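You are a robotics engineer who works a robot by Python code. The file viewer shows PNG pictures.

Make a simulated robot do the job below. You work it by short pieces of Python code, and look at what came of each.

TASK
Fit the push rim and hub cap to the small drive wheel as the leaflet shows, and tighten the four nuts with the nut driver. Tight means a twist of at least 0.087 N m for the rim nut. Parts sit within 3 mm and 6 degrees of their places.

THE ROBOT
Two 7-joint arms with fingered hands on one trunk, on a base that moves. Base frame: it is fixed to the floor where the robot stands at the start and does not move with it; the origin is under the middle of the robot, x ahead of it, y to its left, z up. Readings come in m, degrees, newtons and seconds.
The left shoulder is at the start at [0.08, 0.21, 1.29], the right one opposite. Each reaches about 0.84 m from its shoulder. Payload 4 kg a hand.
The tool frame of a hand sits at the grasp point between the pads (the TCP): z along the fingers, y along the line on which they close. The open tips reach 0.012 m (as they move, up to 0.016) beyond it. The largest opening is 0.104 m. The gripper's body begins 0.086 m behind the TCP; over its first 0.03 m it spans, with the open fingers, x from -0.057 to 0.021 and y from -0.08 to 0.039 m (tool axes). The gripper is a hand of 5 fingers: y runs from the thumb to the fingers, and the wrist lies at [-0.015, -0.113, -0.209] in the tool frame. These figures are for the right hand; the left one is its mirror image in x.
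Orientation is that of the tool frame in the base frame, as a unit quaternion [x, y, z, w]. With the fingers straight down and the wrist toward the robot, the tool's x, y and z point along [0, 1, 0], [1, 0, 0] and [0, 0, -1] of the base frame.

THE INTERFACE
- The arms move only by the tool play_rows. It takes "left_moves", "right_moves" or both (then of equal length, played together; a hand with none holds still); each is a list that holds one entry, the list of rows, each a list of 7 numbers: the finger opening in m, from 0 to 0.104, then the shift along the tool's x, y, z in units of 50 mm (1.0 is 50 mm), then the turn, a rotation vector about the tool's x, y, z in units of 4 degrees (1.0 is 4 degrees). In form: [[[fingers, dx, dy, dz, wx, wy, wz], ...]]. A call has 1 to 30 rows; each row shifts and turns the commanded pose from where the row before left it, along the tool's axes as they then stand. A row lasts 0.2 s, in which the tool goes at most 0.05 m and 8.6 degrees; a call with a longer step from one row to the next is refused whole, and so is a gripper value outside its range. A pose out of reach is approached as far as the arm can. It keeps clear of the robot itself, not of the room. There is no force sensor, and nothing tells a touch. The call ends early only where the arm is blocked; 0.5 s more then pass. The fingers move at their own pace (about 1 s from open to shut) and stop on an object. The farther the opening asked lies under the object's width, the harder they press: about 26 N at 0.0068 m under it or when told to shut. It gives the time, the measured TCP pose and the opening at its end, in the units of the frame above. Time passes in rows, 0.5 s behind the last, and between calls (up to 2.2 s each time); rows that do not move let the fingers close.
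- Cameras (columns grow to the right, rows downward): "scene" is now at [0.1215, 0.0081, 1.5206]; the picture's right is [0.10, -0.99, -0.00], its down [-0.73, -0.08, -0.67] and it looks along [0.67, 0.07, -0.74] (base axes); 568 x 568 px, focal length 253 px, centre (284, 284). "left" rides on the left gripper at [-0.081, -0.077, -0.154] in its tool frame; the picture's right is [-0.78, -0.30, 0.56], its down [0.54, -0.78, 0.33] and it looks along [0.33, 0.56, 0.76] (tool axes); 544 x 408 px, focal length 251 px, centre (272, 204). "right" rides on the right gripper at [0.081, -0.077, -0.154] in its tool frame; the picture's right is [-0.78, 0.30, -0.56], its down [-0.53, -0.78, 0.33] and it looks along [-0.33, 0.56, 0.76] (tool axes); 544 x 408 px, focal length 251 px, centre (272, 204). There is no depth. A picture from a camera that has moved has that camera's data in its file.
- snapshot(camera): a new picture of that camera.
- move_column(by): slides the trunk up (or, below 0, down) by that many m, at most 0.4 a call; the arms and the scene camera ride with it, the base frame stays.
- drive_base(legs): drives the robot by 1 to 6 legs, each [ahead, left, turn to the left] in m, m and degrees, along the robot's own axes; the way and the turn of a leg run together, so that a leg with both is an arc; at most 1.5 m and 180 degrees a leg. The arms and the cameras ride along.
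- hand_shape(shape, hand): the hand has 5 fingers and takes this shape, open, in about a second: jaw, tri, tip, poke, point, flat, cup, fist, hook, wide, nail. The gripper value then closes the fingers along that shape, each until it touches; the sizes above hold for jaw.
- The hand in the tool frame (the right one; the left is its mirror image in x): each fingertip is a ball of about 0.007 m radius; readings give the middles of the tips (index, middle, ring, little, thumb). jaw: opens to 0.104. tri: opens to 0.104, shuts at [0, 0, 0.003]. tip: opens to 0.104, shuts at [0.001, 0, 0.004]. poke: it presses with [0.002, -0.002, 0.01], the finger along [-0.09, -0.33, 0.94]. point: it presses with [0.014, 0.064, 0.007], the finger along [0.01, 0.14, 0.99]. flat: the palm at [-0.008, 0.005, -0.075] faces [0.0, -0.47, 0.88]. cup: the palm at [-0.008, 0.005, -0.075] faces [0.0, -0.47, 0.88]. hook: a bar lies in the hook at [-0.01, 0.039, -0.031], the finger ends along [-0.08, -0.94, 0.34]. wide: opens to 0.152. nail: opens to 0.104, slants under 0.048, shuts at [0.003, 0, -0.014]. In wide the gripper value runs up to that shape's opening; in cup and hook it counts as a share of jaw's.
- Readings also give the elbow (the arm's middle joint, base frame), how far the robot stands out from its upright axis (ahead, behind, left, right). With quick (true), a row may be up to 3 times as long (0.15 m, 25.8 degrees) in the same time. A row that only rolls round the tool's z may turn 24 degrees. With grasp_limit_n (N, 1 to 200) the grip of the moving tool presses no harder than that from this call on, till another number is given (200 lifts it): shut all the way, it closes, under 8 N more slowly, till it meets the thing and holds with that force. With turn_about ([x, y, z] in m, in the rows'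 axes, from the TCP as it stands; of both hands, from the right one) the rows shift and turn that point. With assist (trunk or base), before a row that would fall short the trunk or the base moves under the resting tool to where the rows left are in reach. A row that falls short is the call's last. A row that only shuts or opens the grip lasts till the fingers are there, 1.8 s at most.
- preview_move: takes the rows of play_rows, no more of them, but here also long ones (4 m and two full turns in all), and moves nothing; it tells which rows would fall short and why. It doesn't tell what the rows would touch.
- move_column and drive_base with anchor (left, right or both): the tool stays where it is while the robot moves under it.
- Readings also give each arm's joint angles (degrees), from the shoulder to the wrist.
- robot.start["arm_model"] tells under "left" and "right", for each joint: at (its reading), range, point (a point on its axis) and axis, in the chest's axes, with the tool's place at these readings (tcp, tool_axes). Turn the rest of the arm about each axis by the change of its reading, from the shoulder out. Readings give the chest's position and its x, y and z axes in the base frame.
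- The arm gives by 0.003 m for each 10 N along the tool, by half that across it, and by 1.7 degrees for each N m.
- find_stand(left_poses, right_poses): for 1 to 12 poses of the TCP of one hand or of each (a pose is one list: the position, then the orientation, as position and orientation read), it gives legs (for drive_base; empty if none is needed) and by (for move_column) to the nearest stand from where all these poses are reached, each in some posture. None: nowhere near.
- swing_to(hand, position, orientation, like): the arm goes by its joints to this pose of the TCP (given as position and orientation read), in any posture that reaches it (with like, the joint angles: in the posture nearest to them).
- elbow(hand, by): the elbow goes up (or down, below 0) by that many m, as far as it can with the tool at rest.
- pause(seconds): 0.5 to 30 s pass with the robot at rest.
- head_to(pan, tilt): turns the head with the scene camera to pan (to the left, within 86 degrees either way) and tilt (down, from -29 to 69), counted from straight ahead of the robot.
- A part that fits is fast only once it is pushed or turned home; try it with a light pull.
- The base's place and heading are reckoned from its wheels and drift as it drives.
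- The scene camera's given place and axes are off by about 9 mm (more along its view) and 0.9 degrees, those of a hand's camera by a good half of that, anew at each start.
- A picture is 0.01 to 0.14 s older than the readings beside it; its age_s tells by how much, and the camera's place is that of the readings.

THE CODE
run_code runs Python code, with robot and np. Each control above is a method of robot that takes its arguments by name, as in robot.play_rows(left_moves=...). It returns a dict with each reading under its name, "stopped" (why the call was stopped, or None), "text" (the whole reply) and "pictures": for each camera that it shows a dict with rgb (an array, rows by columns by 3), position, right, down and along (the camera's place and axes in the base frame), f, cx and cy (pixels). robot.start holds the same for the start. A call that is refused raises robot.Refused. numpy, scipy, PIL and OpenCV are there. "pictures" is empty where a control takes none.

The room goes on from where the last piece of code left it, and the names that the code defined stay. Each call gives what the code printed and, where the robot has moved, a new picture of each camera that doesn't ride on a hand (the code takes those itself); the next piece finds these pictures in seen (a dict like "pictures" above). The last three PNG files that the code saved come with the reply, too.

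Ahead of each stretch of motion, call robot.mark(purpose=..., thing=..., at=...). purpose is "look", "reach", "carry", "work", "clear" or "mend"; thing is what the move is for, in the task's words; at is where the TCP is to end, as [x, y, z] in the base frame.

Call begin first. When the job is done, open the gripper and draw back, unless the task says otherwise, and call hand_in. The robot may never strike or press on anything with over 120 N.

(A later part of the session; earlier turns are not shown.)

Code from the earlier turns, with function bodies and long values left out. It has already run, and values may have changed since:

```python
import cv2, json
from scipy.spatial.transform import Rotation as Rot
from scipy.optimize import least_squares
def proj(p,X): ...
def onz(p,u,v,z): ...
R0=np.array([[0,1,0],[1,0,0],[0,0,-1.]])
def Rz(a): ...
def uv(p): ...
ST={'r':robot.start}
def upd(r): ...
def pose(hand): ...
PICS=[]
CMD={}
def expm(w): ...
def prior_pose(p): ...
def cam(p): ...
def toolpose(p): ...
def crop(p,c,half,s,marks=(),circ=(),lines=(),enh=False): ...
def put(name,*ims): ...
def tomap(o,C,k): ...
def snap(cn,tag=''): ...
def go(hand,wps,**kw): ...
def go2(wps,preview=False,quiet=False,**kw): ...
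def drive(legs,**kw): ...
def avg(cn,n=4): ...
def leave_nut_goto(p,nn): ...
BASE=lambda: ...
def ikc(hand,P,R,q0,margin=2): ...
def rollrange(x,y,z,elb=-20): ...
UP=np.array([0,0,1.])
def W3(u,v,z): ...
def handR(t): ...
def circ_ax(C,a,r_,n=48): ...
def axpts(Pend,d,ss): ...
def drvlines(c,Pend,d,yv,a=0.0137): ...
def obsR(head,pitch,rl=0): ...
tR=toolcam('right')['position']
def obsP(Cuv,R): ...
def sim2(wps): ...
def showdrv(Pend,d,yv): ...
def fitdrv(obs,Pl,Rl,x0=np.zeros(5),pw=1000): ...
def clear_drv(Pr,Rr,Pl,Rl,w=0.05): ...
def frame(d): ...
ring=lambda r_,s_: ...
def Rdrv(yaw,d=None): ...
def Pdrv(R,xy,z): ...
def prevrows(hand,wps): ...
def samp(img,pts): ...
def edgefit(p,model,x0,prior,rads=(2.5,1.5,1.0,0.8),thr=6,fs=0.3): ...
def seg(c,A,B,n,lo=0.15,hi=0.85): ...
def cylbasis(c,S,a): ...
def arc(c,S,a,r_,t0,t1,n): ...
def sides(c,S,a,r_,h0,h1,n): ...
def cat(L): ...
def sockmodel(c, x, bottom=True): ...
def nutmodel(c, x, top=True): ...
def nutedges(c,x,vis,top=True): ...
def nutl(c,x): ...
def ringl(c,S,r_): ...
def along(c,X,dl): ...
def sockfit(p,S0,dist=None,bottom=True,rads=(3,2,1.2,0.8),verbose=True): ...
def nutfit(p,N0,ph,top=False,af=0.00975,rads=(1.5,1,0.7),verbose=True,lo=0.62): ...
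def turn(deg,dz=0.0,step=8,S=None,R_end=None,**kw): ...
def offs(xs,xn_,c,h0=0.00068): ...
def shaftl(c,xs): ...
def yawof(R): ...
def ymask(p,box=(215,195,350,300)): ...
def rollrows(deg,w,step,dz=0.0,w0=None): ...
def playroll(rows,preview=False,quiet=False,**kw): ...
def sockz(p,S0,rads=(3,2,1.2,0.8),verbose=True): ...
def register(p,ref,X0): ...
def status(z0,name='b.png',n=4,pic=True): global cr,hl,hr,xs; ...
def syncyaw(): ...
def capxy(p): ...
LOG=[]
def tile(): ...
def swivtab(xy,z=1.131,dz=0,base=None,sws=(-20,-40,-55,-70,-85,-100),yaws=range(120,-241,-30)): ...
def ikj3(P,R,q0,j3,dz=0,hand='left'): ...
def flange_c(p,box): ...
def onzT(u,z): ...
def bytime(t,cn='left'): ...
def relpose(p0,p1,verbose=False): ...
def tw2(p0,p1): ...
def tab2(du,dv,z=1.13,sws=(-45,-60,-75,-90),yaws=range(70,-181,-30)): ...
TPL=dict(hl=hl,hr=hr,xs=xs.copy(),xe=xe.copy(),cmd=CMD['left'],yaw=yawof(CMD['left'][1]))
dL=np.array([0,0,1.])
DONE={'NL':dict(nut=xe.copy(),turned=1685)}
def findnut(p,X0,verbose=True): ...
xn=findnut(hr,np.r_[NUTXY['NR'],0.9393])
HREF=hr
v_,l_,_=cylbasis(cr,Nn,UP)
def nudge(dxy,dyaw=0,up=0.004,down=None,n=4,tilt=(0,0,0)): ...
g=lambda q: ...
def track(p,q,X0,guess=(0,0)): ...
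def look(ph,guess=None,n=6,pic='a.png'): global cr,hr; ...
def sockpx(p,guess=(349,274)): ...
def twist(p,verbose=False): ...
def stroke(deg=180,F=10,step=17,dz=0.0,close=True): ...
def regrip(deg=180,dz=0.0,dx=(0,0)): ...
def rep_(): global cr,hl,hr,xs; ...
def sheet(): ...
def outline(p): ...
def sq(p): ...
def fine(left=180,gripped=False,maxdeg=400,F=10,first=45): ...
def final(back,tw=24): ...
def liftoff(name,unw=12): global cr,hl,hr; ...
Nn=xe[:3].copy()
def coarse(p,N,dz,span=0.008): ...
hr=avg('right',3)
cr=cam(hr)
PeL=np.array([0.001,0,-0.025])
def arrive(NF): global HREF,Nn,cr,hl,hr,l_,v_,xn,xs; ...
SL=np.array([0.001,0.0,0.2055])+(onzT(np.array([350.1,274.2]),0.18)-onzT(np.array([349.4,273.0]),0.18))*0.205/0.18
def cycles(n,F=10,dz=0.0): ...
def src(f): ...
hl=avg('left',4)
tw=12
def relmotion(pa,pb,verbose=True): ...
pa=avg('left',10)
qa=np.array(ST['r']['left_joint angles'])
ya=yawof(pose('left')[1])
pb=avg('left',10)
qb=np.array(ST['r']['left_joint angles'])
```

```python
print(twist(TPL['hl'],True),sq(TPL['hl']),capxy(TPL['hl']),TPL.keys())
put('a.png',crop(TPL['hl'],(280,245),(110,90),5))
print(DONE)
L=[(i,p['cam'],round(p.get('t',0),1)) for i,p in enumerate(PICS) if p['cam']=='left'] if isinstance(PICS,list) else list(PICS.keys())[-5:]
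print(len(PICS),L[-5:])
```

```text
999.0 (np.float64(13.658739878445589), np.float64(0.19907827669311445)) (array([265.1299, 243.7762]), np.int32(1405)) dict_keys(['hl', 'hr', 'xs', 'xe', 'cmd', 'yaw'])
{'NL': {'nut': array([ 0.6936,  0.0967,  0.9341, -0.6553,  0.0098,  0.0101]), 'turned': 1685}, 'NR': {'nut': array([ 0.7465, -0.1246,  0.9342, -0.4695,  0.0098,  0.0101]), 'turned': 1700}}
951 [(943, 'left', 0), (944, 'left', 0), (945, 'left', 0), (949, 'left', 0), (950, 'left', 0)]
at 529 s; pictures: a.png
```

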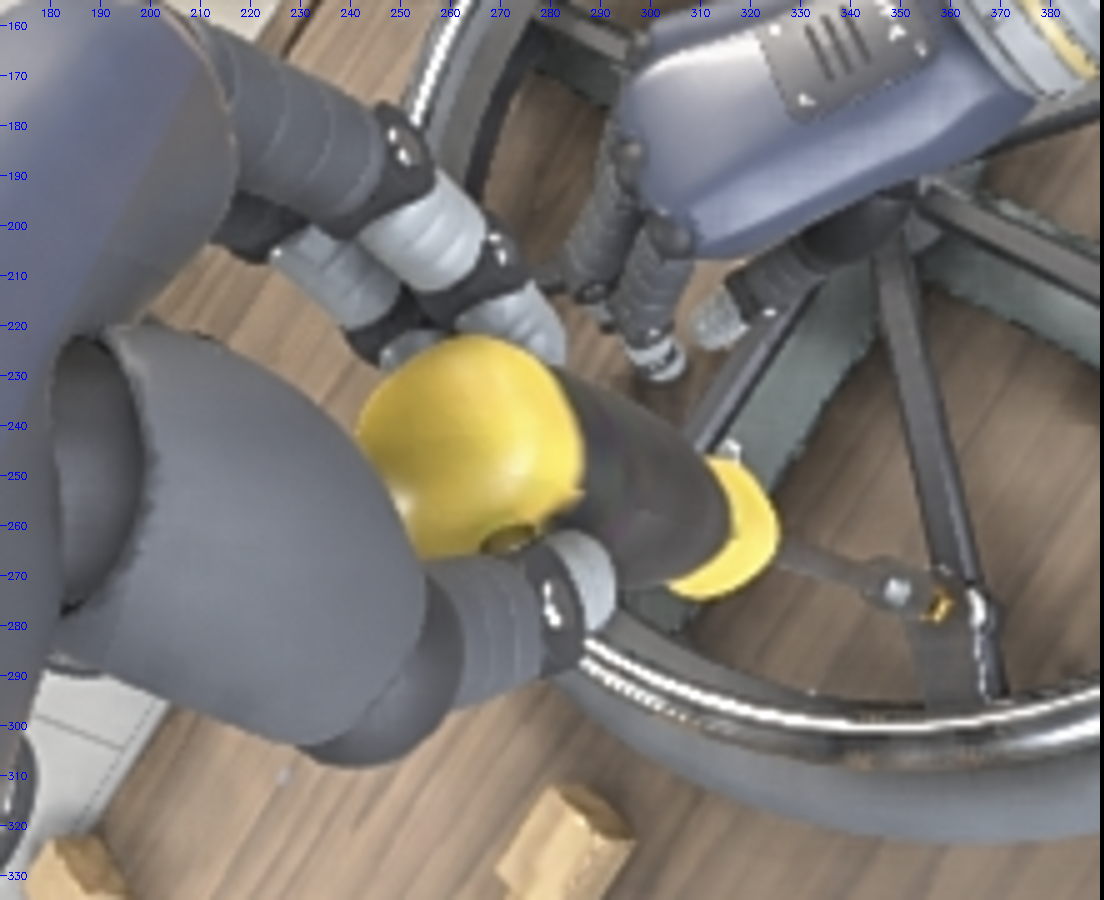

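```python
robot.mark(purpose='clear',thing='nut driver off the far-right nut',at=[float(a) for a in CMD['left'][0]+UP*0.03])
playroll(rollrows(-27,0.045,14)+[[0.0,0,0,0,0,0,0]],quiet=True,grasp_limit_n=26);syncyaw()
xe,xs=liftoff('far-right nut',unw=8)
print(twist(hl,True),sq(hl),capxy(hl),ST['r']['left_fingertips'])
DONE['FR']=dict(nut=xe,turned=1785)
put('b.png',crop(hl,(280,245),(110,90),5))
```

```text
[[-0.0098, 0.0173, 0.0039], [0.009, 0.0159, 0.0039], [0.0244, -0.0057, -0.0637], [0.0361, -0.0059, -0.0701], [0.001, -0.0221, 0.003]]
left t 533.4 P [ 0.966  -0.0683  1.1576] rpy [  -0.23   -0.02 -101.71] w 0.0196 q [9.6, 68.0, -74.2, 63.5, 97.2, -78.0, -67.4]
   read-cmd mm [-8.3 -7.5  0.1] deg [0.02 0.23 0.  ]
nut lateral -0.00 mm, top z 0.9344, phase -51.5, AF 9.74, e 0.27
socket lateral -0.76 mm, z 0.9560, tilt 0.09 deg, r 7.38, len 21.58, e 0.45
nut [ 0.966  -0.0724  0.9344] moved [-0.0004 -0.0005 -0.0046] yaw -101.70618260099961 phase-yaw -9.753311011313514 [348.5137 271.6639]
hole [278.6 234.9] cap [263.6 242.8] angle 8.2 dark 0.28
8.195585339774235 (np.float64(34.52720037443881), np.float64(0.5086051905275952)) (array([263.666 , 242.8287]), np.int32(1518)) [[-0.0086, 0.0179, 0.0045], [0.0095, 0.0172, 0.0034], [0.0244, -0.0053, -0.0662], [0.0373, -0.0055, -0.0711], [-0.0001, -0.0213, 0.0028]]
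at 533 s; pictures: scene, a.png, b.png
```

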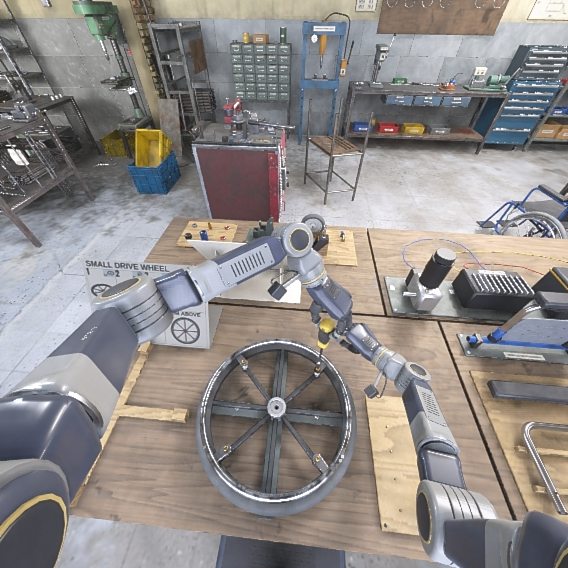

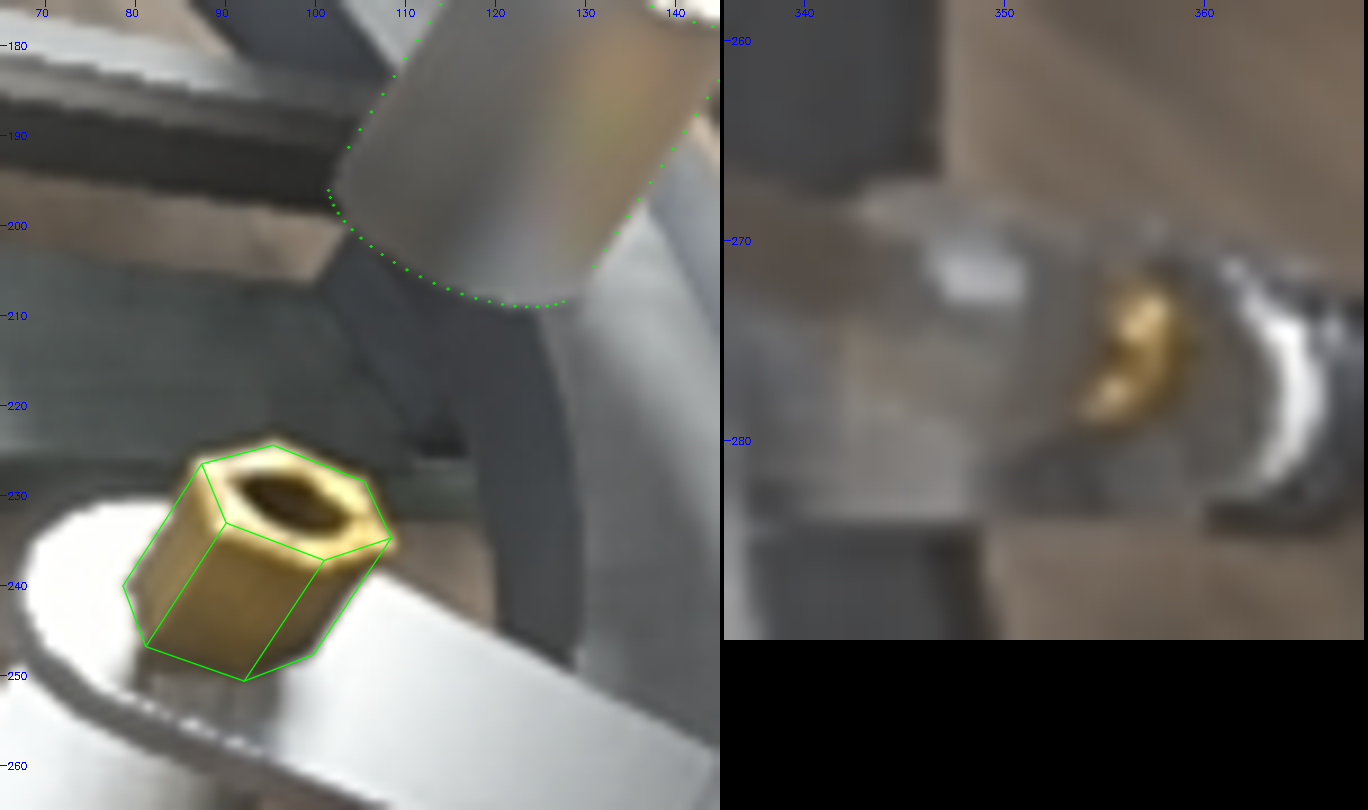

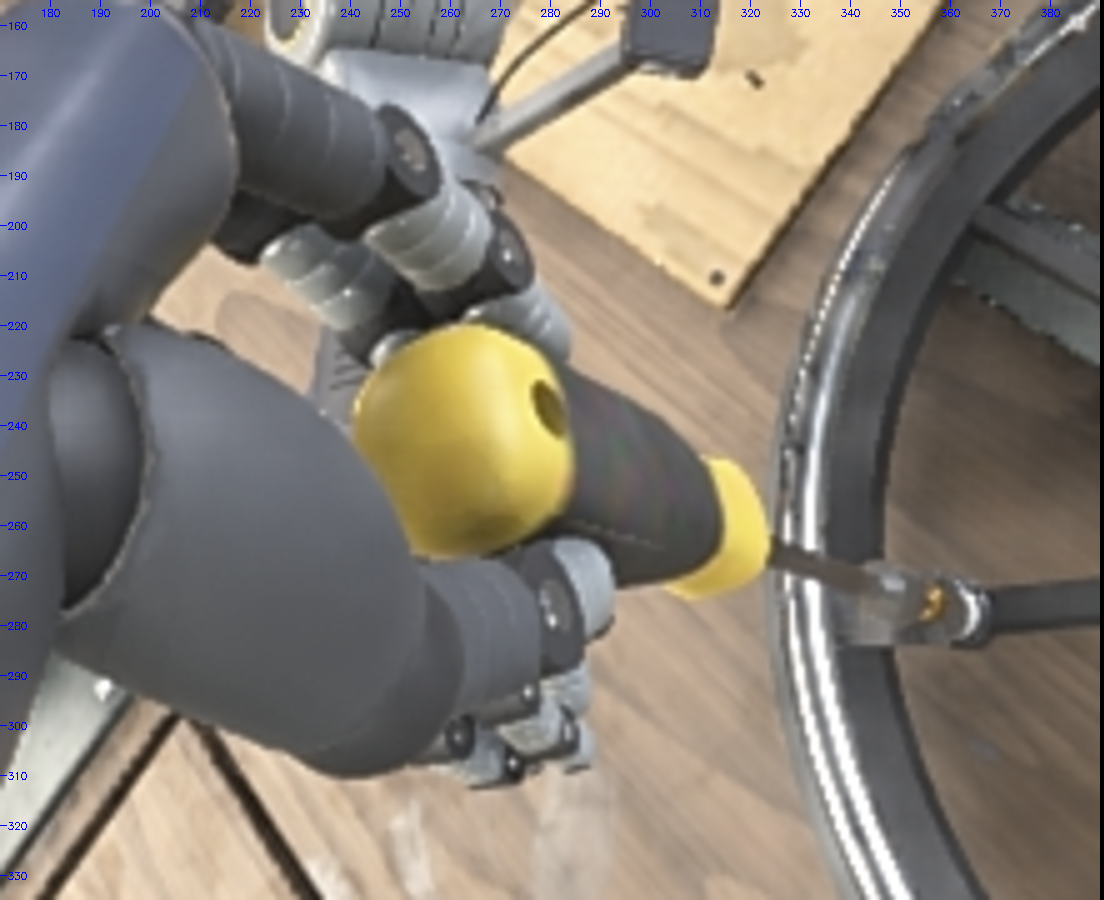

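```python
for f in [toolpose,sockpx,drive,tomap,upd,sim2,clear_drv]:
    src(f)
for i,p in enumerate(PICS):
    if p['cam']=='left' and i>200:
        P,R=toolpose(p)
        if P[2]>1.137 and R[2,2]<-0.99 and (i+1>=len(PICS) or PICS[i+1]['cam']!='left'):
            print(i,np.round(P,4),'yaw %.1f'%yawof(R),'twist %.0f'%twist(p),np.round(sq(p),1),np.round(capxy(p)[0],1))
```

```text
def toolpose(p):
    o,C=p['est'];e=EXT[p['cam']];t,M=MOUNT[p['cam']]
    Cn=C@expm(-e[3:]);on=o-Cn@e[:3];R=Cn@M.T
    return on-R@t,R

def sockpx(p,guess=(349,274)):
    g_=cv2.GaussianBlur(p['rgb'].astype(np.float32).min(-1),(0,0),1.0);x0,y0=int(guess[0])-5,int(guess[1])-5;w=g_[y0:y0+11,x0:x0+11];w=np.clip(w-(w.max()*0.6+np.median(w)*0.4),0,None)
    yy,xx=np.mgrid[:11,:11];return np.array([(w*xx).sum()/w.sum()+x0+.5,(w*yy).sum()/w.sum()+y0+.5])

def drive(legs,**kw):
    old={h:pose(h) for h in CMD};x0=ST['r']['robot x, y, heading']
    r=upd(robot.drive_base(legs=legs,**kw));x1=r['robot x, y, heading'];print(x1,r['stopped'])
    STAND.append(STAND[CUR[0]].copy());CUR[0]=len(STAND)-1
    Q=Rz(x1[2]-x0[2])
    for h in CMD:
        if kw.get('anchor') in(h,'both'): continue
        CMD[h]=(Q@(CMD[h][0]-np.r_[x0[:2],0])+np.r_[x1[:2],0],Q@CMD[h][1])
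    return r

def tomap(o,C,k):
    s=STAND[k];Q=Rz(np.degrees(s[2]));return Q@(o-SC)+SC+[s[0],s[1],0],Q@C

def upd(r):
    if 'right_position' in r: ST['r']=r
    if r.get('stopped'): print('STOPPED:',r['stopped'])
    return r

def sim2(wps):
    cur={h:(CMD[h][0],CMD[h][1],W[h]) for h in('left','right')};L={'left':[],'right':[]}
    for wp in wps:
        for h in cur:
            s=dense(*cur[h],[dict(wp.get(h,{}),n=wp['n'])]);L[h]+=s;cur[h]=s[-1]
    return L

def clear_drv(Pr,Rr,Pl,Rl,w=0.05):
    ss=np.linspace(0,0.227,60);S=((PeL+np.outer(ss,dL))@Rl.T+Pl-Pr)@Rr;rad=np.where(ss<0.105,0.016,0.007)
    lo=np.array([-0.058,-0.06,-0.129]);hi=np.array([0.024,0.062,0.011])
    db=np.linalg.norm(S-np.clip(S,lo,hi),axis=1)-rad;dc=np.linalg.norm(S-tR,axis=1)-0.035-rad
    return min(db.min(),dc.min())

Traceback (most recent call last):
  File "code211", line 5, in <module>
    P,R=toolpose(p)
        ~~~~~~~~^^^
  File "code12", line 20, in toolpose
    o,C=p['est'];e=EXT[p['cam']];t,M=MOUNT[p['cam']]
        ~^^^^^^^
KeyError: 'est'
at 533 s; pictures: none, as the robot has not moved
```

```python
def tp(p):
    q=dict(p);q['est']=p['est'] if 'est' in p else prior_pose(p);return toolpose(q)
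last=None
for i,p in enumerate(PICS):
    if p['cam']=='left' and i>200:
        P,R=tp(p)
        if P[2]>1.137 and R[2,2]<-0.99 and (i+1>=len(PICS) or PICS[i+1]['cam']!='left'):
            try: print(i,np.round(P,4),'yaw %.1f'%yawof(R),'twist %.0f'%twist(p),np.round(sq(p),1),np.round(capxy(p)[0],1),np.round(sockpx(p),1))
            except Exception as e: print(i,e)
```

```text
241 [0.6921 0.0971 1.1609] yaw 37.7 twist 23 [7.2 1. ] [261.3 241.9] [346.8 276.2]
257 [0.6921 0.0971 1.1609] yaw 37.7 twist 21 [6.2 1. ] [261.3 241.9] [346.6 275.9]
269 [0.693  0.0983 1.1455] yaw 39.7 twist 24 [6.4 1. ] [261.1 241.9] [347.7 276.3]
307 [0.6947 0.0954 1.1445] yaw -43.9 twist 25 [10.8  1.2] [260.4 241.8] [354.3 270.5]
317 [0.6944 0.098  1.1442] yaw -41.7 twist 25 [12.9  0.9] [260.2 241.8] [354.3 270.2]
349 [0.6949 0.0977 1.1371] yaw 159.6 twist 37 [-3.5  0.6] [267.6 244.4] [348.7 278.9]
361 [0.6949 0.0977 1.1371] yaw 159.6 twist 36 [-3.8  0.6] [267.6 244.4] [348.7 279. ]
532 [0.6928 0.0967 1.1606] yaw -15.1 twist 999 [13.7  0.2] [265.1 243.8] [349.4 273. ]
544 [ 0.7435 -0.1263  1.1665] yaw -6.2 twist 999 [13.4  0.3] [265. 244.] [349.4 273.4]
568 [ 0.746  -0.1262  1.1444] yaw 0.4 twist 999 [16.   0.3] [264.8 243.6] [347.1 275.7]
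578 [ 0.7465 -0.1299  1.1466] yaw 0.4 twist 999 [19.3  0.4] [264.3 243.3] [348.5 275. ]
596 [ 0.7484 -0.1281  1.1428] yaw 0.4 twist 999 [15.7  0.4] [264.6 243.3] [348.3 275. ]
735 [ 0.7454 -0.1272  1.1584] yaw 19.0 twist 24 [7.2 1. ] [262.5 244. ] [349.4 275.8]
745 [ 0.9337 -0.1526  1.1598] yaw 19.1 twist 32 [5.9 0.7] [263.4 243.6] [349.4 275.4]
757 [ 0.9685 -0.0725  1.1669] yaw 30.6 twist 31 [6.9 1.1] [263.1 243.3] [348.8 275.9]
962 [ 0.9649 -0.0685  1.1588] yaw -101.8 twist 8 [34.5  0.5] [263.7 242.8] [348.5 271.7]
at 533 s; pictures: none, as the robot has not moved
```

```python
NF=np.array([0.9135,0.152,0.939]);print(uv(NF),uv(DONE['FR']['nut'][:3]),SL,PeL,dL)
SL=np.array([0.001,0.004,0.2035])
Pl0,Rl0=CMD['left'];Pr0,Rr0=CMD['right'];offL=pose('left')[0]-Pl0;offR=pose('right')[0]-Pr0;print(offL,offR)
RlF=Rz(19)@R0;print(yawof(RlF))
PlF=NF+UP*0.0215-RlF@SL-offL
RrF=obsR(35,18);nu=uv(NF);PrF=obsP((nu[0]-0.103,nu[1]-0.093,1.028),RrF)
print(PlF,PrF,uv(PrF), 'cam now',uv(Pr0+Rr0@tR)-uv(DONE['FR']['nut'][:3]))
from scipy.spatial.transform import Slerp
def sl(Ra,Rb,t): return Slerp([0,1],Rot.from_matrix([Ra,Rb]))(t).as_matrix()
def mix(a,b,t): return a+(b-a)*t
wps=[dict(left=dict(P=mix(Pl0,PlF,0.12)+UP*0.018,R=Rz(-101.7+15)@R0),right=dict(P=Pr0+UP*0.012),n=3),
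     dict(left=dict(P=mix(Pl0,PlF,0.55)+UP*0.022,R=Rz(-101.7+65)@R0),right=dict(P=mix(Pr0,PrF,0.3)+UP*0.025,R=sl(Rr0,RrF,0.3)),n=7),
     dict(left=dict(P=mix(Pl0,PlF,0.95)+UP*0.012,R=Rz(10)@R0),right=dict(P=mix(Pr0,PrF,0.8)+UP*0.02,R=sl(Rr0,RrF,0.8)),n=6),
     dict(left=dict(P=PlF,R=RlF),right=dict(P=PrF,R=RrF),n=4)]
L=sim2(wps)
print(np.round([clear_drv(r_[0],r_[1],l__[0],l__[1]) for l__,r_ in zip(L['left'],L['right'])],3))
r=go2(wps,preview=True)
```

```text
[ 0.9243 -0.0574  0.939 ] [ 0.925  -0.2878  0.9344] [ 0.0009 -0.002   0.2055] [ 0.001  0.    -0.025] [0. 0. 1.]
[-0.0083 -0.0075  0.0001] [ 0.0004 -0.0056  0.0038]
19.0
[0.9184 0.1572 1.1639] [1.0139 0.1099 0.9653] [ 1.0126 -0.121   0.9653] cam now [-0.0845 -0.1095  0.0936]
[0.068 0.076 0.083 0.086 0.09  0.093 0.097 0.101 0.104 0.108 0.105 0.102 0.1   0.097 0.094 0.091 0.084 0.077 0.071 0.064]
20 every row is in reach
left fingertips at the last pose, as now bent (base frame): [[0.93, 0.147, 1.162], [0.923, 0.165, 1.162], [0.898, 0.172, 1.232], [0.893, 0.183, 1.237], [0.89, 0.143, 1.163]]
right fingertips at the last pose, as now bent (base frame): [[1.013, 0.118, 0.973], [1.027, 0.106, 0.973], [1.003, 0.056, 1.004], [1.008, 0.044, 1.008], [1.009, 0.1, 0.959]]
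at 533 s; pictures: scene
```

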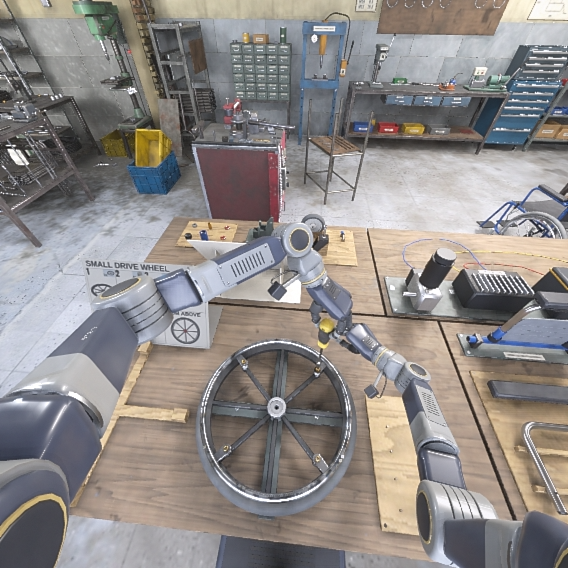

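```python
p=snap('scene');c=cam(p)
for px in [(300,303),(222,298),(208,349),(150,343)]:
    print(px,np.round(uv(onz(c,*px,0.8525)),3))
for z in(1.0,1.05,1.1,1.15): print(z,np.round(uv(onz(c,213,270,z)),3))
put('a.png',crop(p,(230,310),(150,90),4))
```

```text
(300, 303) [ 1.241 -0.219  0.852]
(222, 298) [1.234 0.109 0.852]
(208, 349) [0.998 0.097 0.852]
(150, 343) [1.    0.313 0.852]
1.0 [1.25  0.122 1.   ]
1.05 [1.201 0.098 1.05 ]
1.1 [1.152 0.073 1.1  ]
1.15 [1.103 0.048 1.15 ]
at 533 s; pictures: a.png
```

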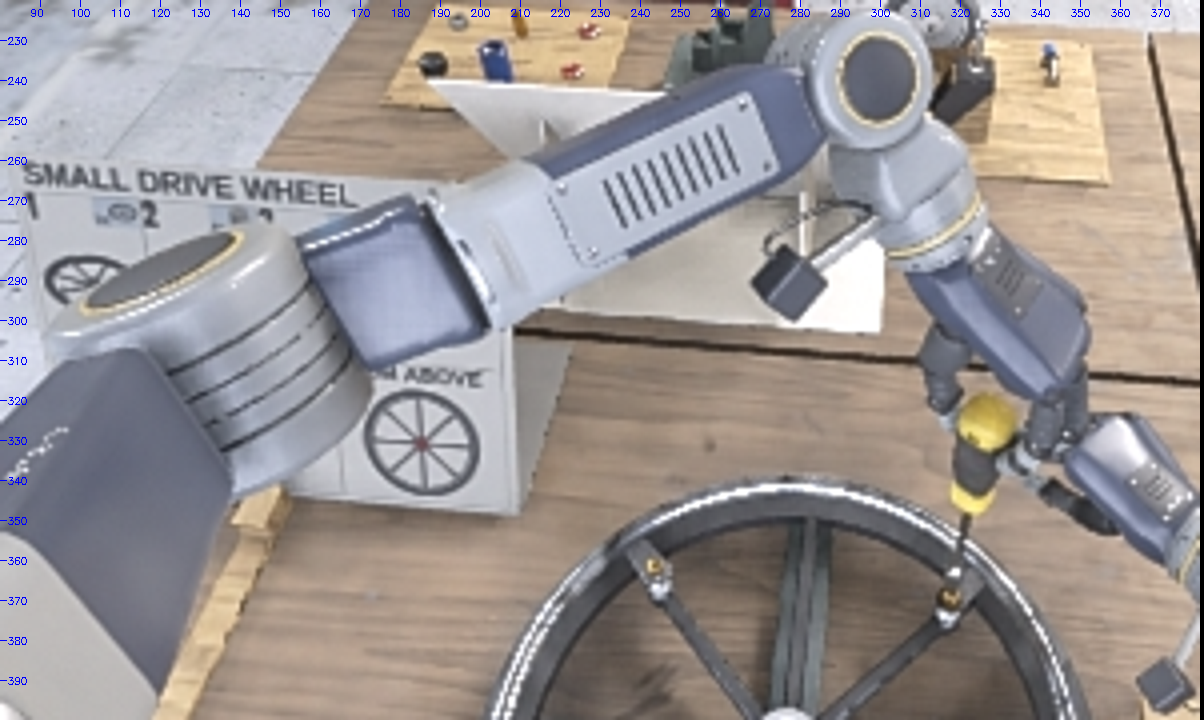

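```python
robot.mark(purpose='carry',thing='nut driver to the far-left nut',at=[float(a) for a in PlF+offL])
r=go2(wps,grasp_limit_n=26)
arrive(NF)
print(twist(hl),sq(hl),capxy(hl),ST['r']['left_elbow'])
```

```text
left t 538.8 P [0.9127 0.1506 1.1655] rpy [ 0.07 -0.09 19.22] w 0.0198 q [52.6, 53.8, -88.2, 116.1, 24.2, -88.5, 59.6]
right t 538.8 P [1.0137 0.1055 0.9677] rpy [ -0.21 -43.57  48.18] w 0.0063 q [-32.2, 15.9, 5.3, 46.2, 157.9, -19.9, -162.0]
nut lateral 0.17 mm, top z 0.9393, phase -5.9, AF 9.83, e 0.21
socket: lateral -1.34, apparent height 23.24, r 7.72, tilt 0.13
[0.914  0.1521 0.9393] sock px [348.8992 275.4474] yaw 19.217784974116267
6.27859777687612 (np.float64(-31.200769834280642), np.float64(0.1493635156222509)) (array([263.3146, 243.1691]), np.int32(1532)) [0.6066, 0.3389, 1.281]
at 539 s; pictures: scene, a.png, b.png
```

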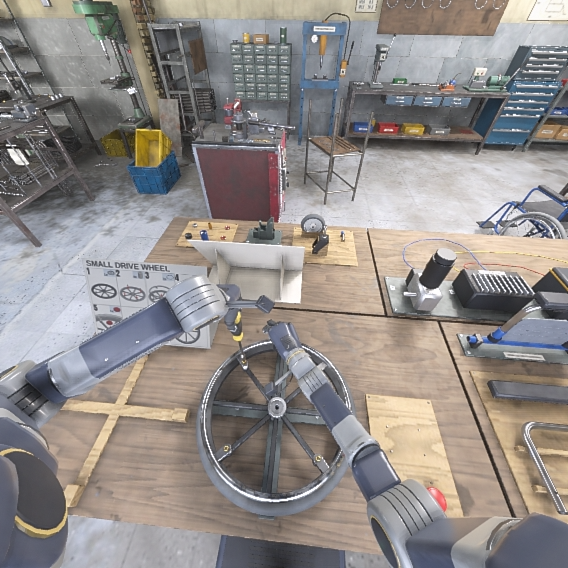

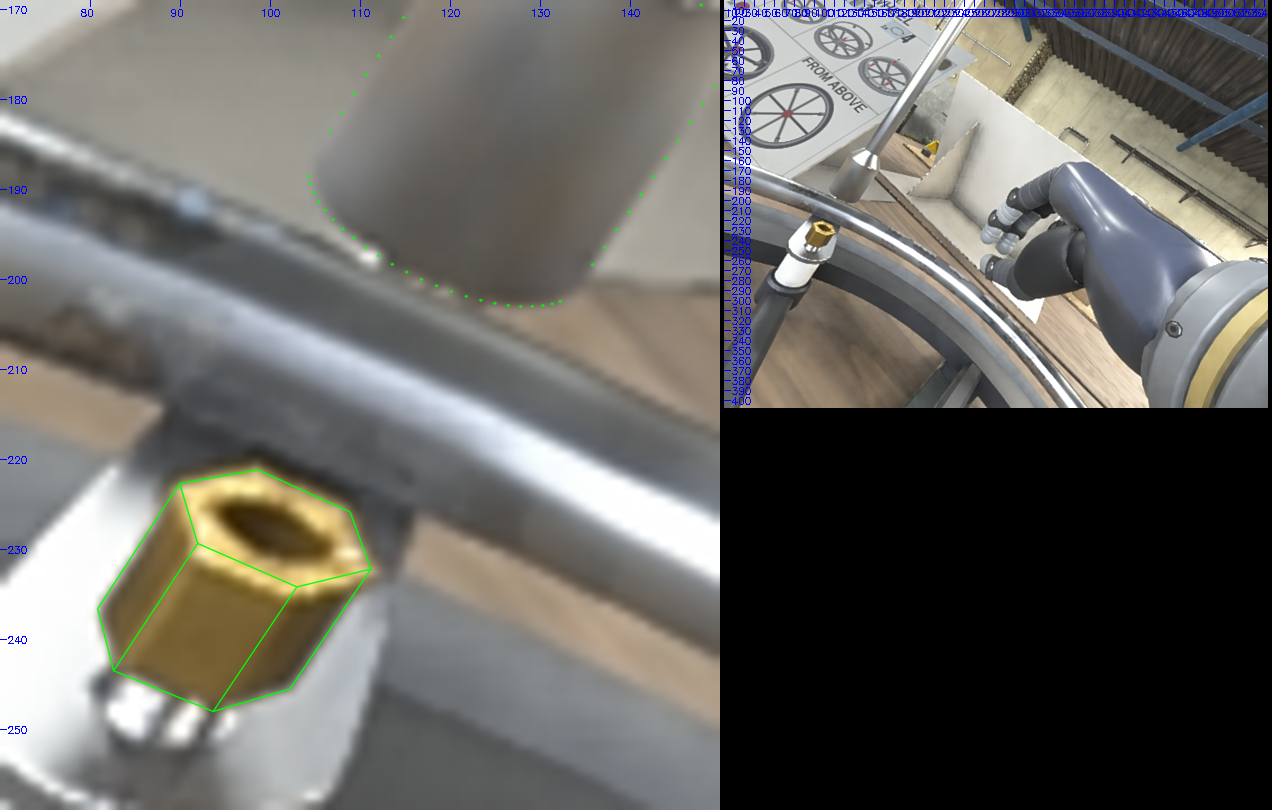

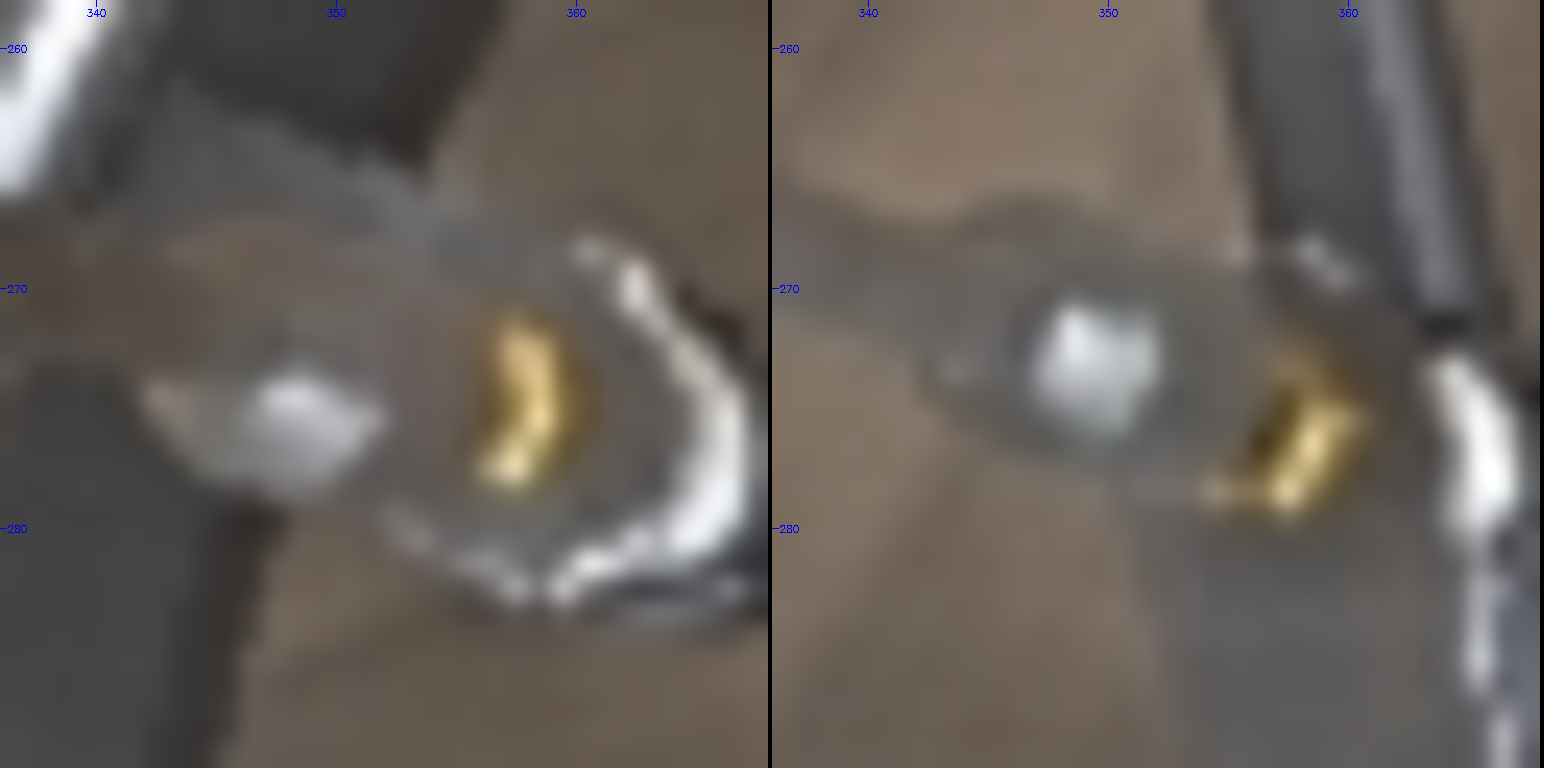

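```python
print(l_,v_)
robot.mark(purpose='work',thing='far-left nut',at=[0.914,0.151,1.131])
SL=np.array([0.001,0.001,0.2035])
P,R=CMD['left'];R1=Rz(-3)@R;P1=P+R@SL-R1@SL+l_*0.00134
go('left',[dict(P=P1-UP*0.012,R=R1,n=2),dict(P=P1-UP*0.020,n=3)],grasp_limit_n=26)
xs,xn2,e_=look(xn[3],guess=0.003)
hl=avg('left',6);put('b.png',crop(hl,(352,274),(16,16),24))
```

```text
[ 0.8294 -0.5587  0.    ] [-0.5587 -0.8294  0.    ]
left t 540.2 P [0.9116 0.1486 1.1458] rpy [ 0.11  0.23 16.1 ] w 0.0191 q [55.2, 52.8, -92.2, 114.6, 23.5, -82.9, 57.1]
   read-cmd mm [-7.8 -7.9  1.9] deg [0.05 0.25 0.1 ]
  socket-nut: lateral 1.61 mm, apparent height -0.09 mm, r 7.80, tilt -0.40; nut phase -7.8, dl 0.03 dz -0.08
  if touching: lateral 1.61 radial 1.22 mm
at 540 s; pictures: scene, a.png, b.png
```

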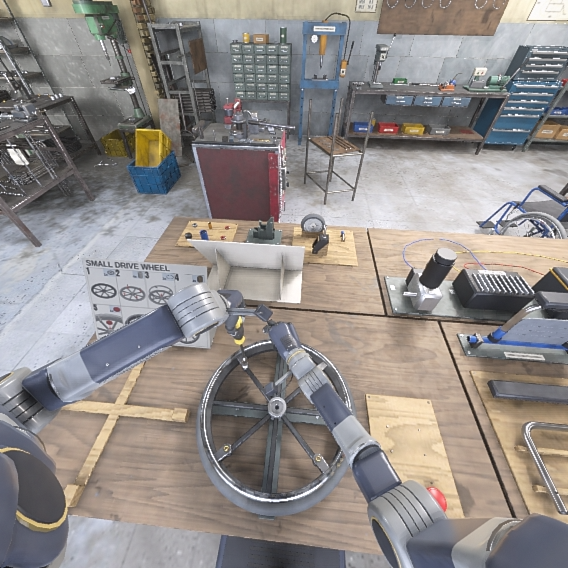

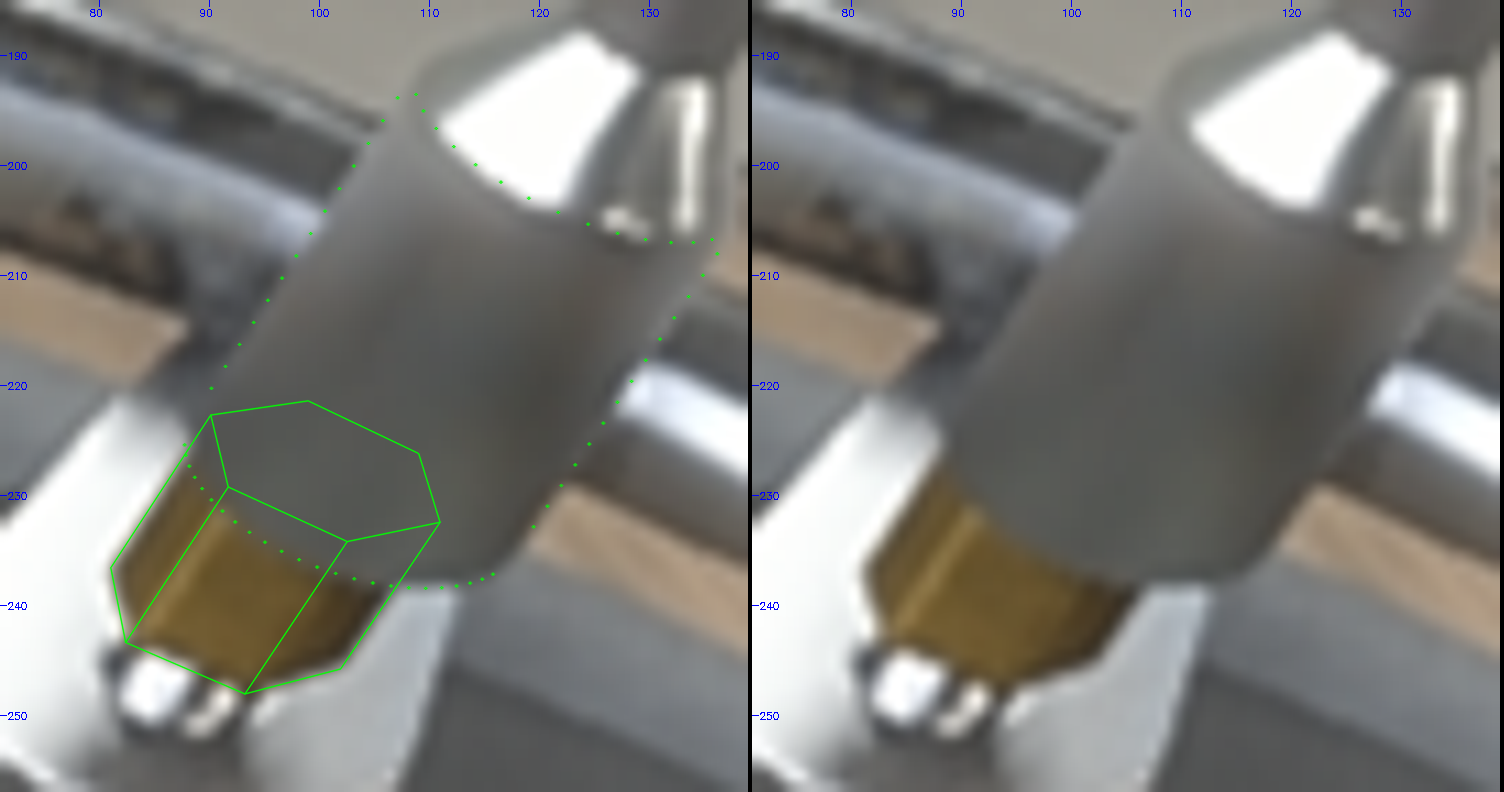

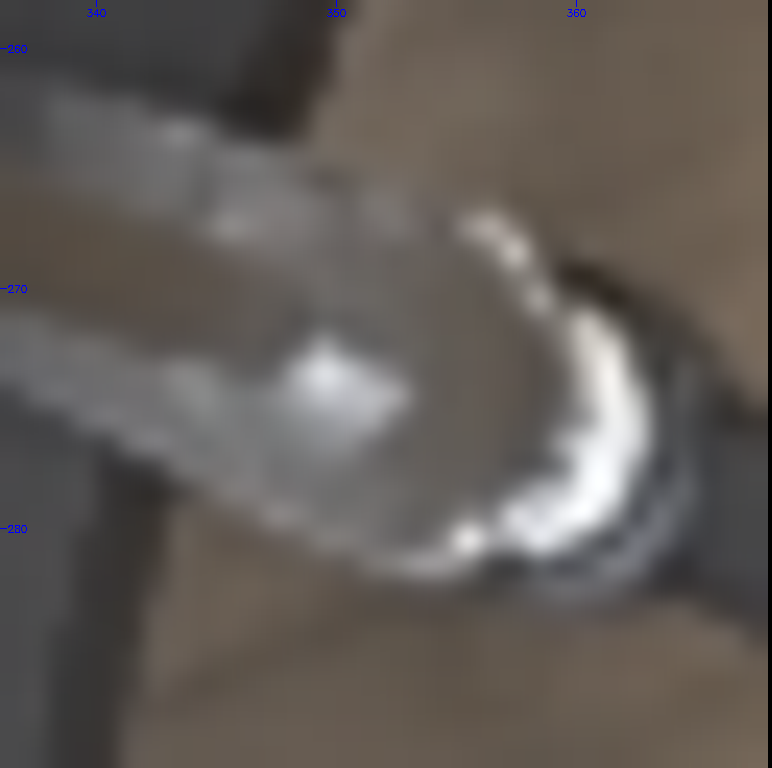

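```python
print(hr['shift'],capxy(hl),twist(hl),sockpx(hl),ST['r']['left_fingertips'])
iL=[i for i,p in enumerate(PICS) if p['cam']=='left'][-20:];print(iL)
h0=PICS[iL[-7]];print(tp(h0)[0],tp(hl)[0],capxy(h0))
put('a.png',crop(h0,(300,255),(70,45),7),crop(hl,(300,255),(70,45),7))
put('b.png',crop(HREF,(160,130),(110,130),3),crop(hr,(160,130),(110,130),3))
x=relmotion(h0,hl)
print(ST['r']['chest_position'] if 'chest_position' in ST['r'] else [k for k in ST['r'].keys()])
```

```text
[ 0.7958 -0.4573] (array([262.7067, 243.7511]), np.int32(1529)) 0.0009436775816724262 [350.0316 274.3518] [[-0.0111, 0.0157, 0.0037], [0.0079, 0.0178, 0.0044], [0.0244, -0.0053, -0.0662], [0.0373, -0.0055, -0.0711], [0.0035, -0.0214, 0.0034]]
[949, 950, 957, 958, 959, 960, 961, 962, 970, 971, 972, 973, 974, 975, 982, 983, 984, 985, 986, 987]
[0.9106 0.1488 1.1682] [0.9107 0.1485 1.145 ] (array([263.3146, 243.1691]), np.int32(1532))
n 317 hand moved mm [  1.24  -0.98 -21.28] deg [-0.086  0.239 -3.131] +- [0.408 0.419 0.127] res 1.23
['stopped', 'text', 't', 'left_position', 'left_orientation', 'left_width', 'left_shape', 'left_fingertips', 'left_joint angles', 'left_elbow', 'right_position', 'right_orientation', 'right_width', 'right_shape', 'right_fingertips', 'right_joint angles', 'right_elbow', "left joints allow a turn about the tool's z of", 'trunk travel left (down, up)', 'robot x, y, heading', 'stands out', 'chest position', 'chest axes', 'head pan, tilt', 'pictures']
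at 540 s; pictures: a.png, b.png
```

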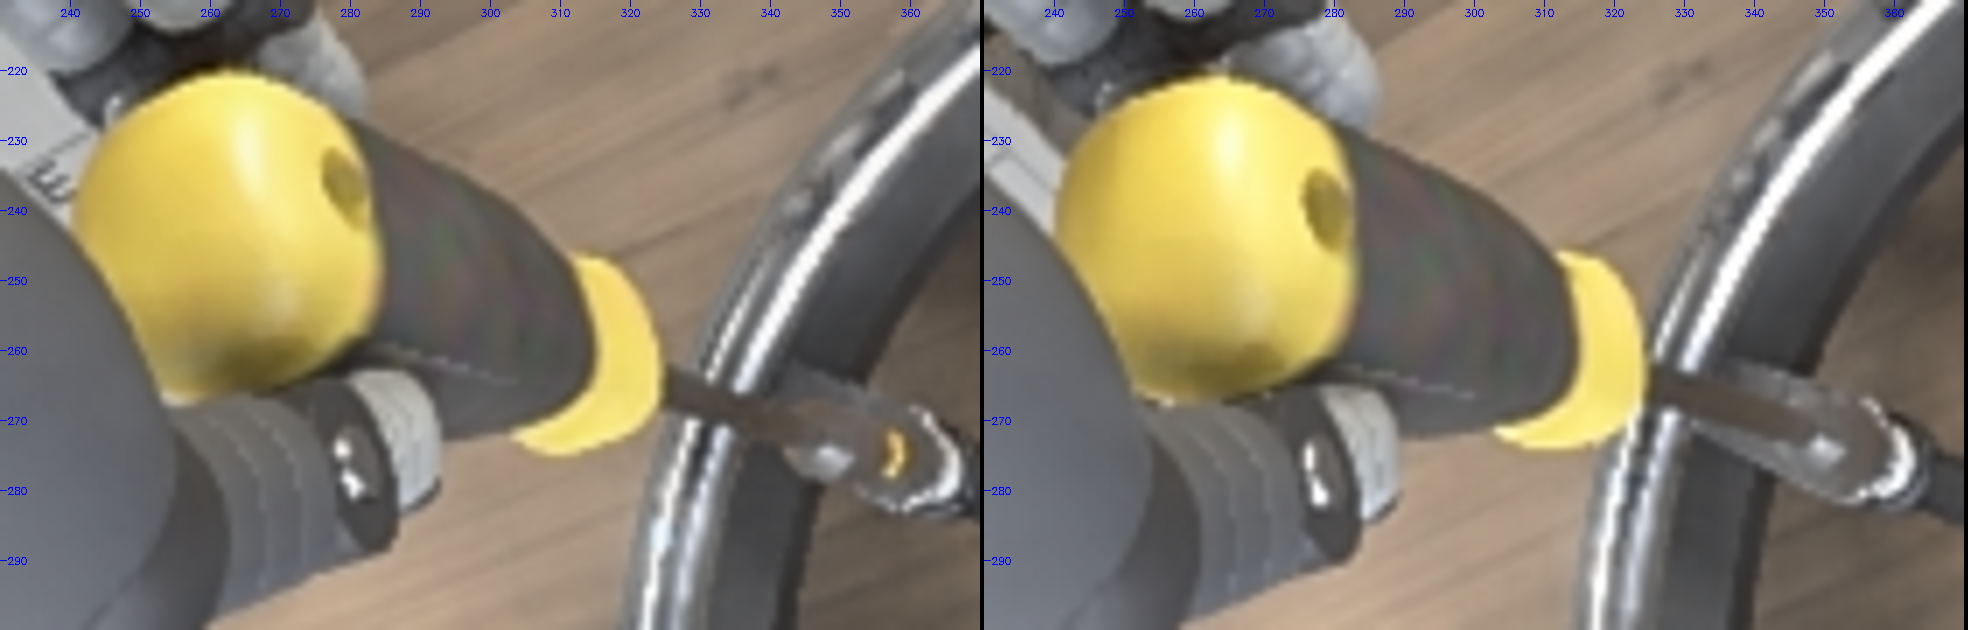

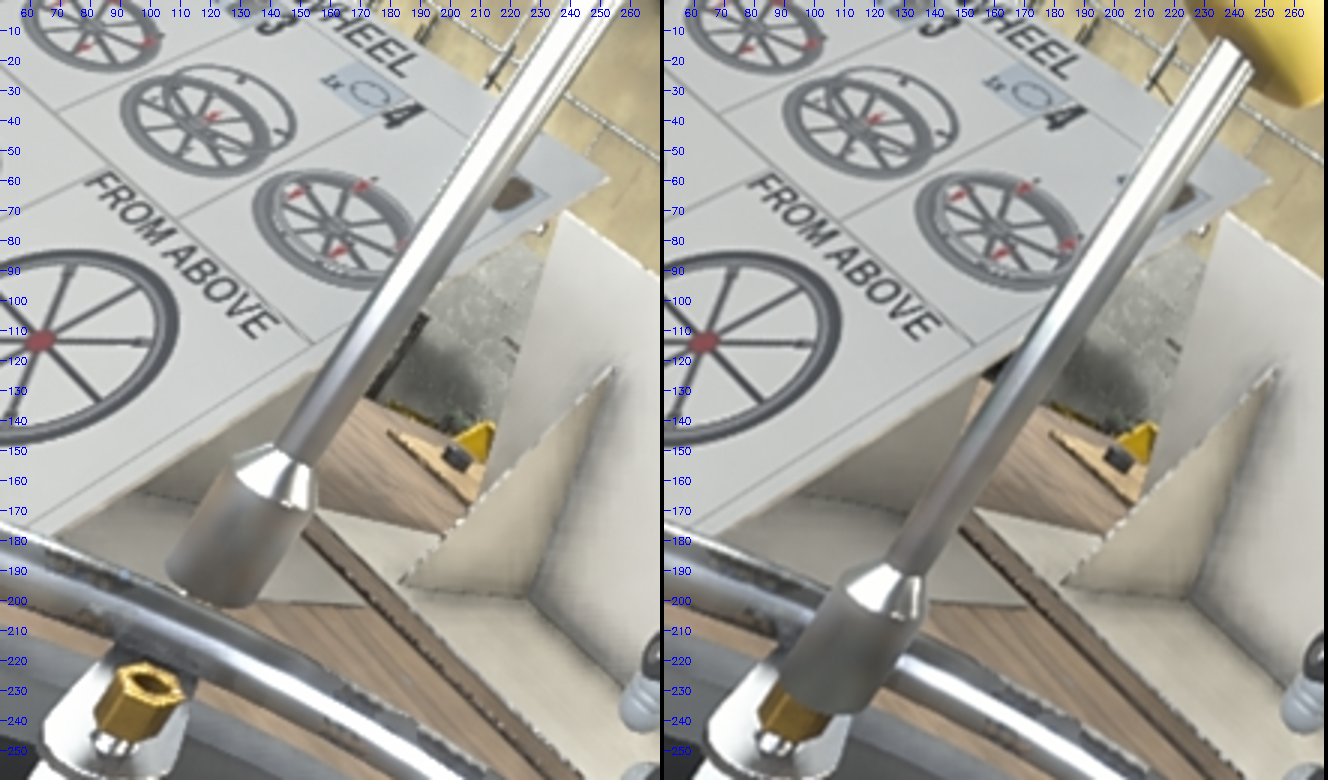

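```python
c0=cam(HREF);xa=coarse(HREF,Nn,0.0203)
put('a.png',crop(HREF,proj(c0,Nn+UP*0.035),(30,36),12,circ=[(a,0.1) for a in sockmodel(c0,xa)[0]]),crop(hr,proj(cr,Nn+UP*0.012),(30,36),12,circ=[(a,0.1) for a in sockmodel(cr,xs)[0]]))
print(xa,xs)
a,b=onzT(sockpx(h0),0.18),onzT(sockpx(hl),0.18);d=pose('left')[1]@(b-a);print((b-a)*1e3,d@l_*1e3,d@v_*1e3)
print(cr['position']-Nn)
# hand motion from the left pictures, by tracking with a prediction
def relmotion2(pa,pb,x0,zpl=0.8525):
    c=cam(pa);P0=tp(pa)[0];x=np.array(x0,float)
    g=lambda q:cv2.cvtColor(q['rgb'],cv2.COLOR_RGB2GRAY).astype(np.float32)
    nrm=lambda g_:np.clip(128+4*(g_-cv2.GaussianBlur(g_,(0,0),6)),0,255).astype(np.uint8)
    im=cv2.GaussianBlur(pa['rgb'].astype(np.float32),(0,0),2);s_=(im[...,0]-im[...,2])/(im[...,0]+10);wood=(s_>0.15)&(s_<0.42)
    m=cv2.erode(wood.astype(np.uint8),np.ones((19,19),np.uint8));m[:20]=0;m[-20:]=0;m[:,:20]=0;m[:,-20:]=0
    p0=cv2.goodFeaturesToTrack(nrm(g(pa)),500,0.01,6,mask=m,blockSize=7)[:,0]+.5
    X=np.array([onz(c,*q,zpl) for q in p0]);k=np.linalg.norm(X-c['position'],axis=1)<0.75;X=X[k];p0=p0[k]
    pr=lambda x:proj(c,(X-P0-x[:3])@expm(x[3:])+P0)
    for it in range(3):
        H,_=cv2.findHomography(p0-.5,pr(x)-.5);wb=cv2.warpPerspective(g(pb),H,(544,408),flags=cv2.INTER_CUBIC+cv2.WARP_INVERSE_MAP)
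        p1,st,er=cv2.calcOpticalFlowPyrLK(nrm(g(pa)),nrm(wb),(p0-.5).astype(np.float32)[:,None],None,winSize=(15,15),maxLevel=1,criteria=(3,40,0.001))
        q=cv2.perspectiveTransform(p1,H)[:,0]+.5
        s=least_squares(lambda x:((pr(x)-q)*st).ravel(),x,loss='cauchy',f_scale=0.2,x_scale=1e-3);x=s.x
    print('n',len(X),'moved mm',np.round(x[:3]*1e3,2),'deg',np.round(np.degrees(x[3:]),3),'res',np.median(abs(s.fun)).round(3));return x
x=relmotion2(h0,hl,[0.001,-0.001,-0.02,0,0,-0.052]);d=x[:3]+np.cross(x[3:],-UP*0.2035);print('socket by hand motion: lat %.2f rad %.2f'%(d@l_*1e3,d@v_*1e3))
```

```text
socket: lateral -1.34, apparent height 23.24, r 7.72, tilt 0.13
[ 0.9129  0.1528  0.9625 -0.0133 -0.0244  0.0077  0.0222  0.0035] [ 0.9153  0.1512  0.9391 -0.0066  0.0026  0.0078  0.0223  0.0035]
[-2.0281  0.594   0.    ] 1.9364365038889413 0.846333412024
[-0.0799 -0.1186  0.0909]
n 184 moved mm [  1.08  -0.79 -21.32] deg [-0.102  0.216 -3.157] res 0.079
socket by hand motion: lat 0.91 rad 0.79
at 540 s; pictures: a.png
```

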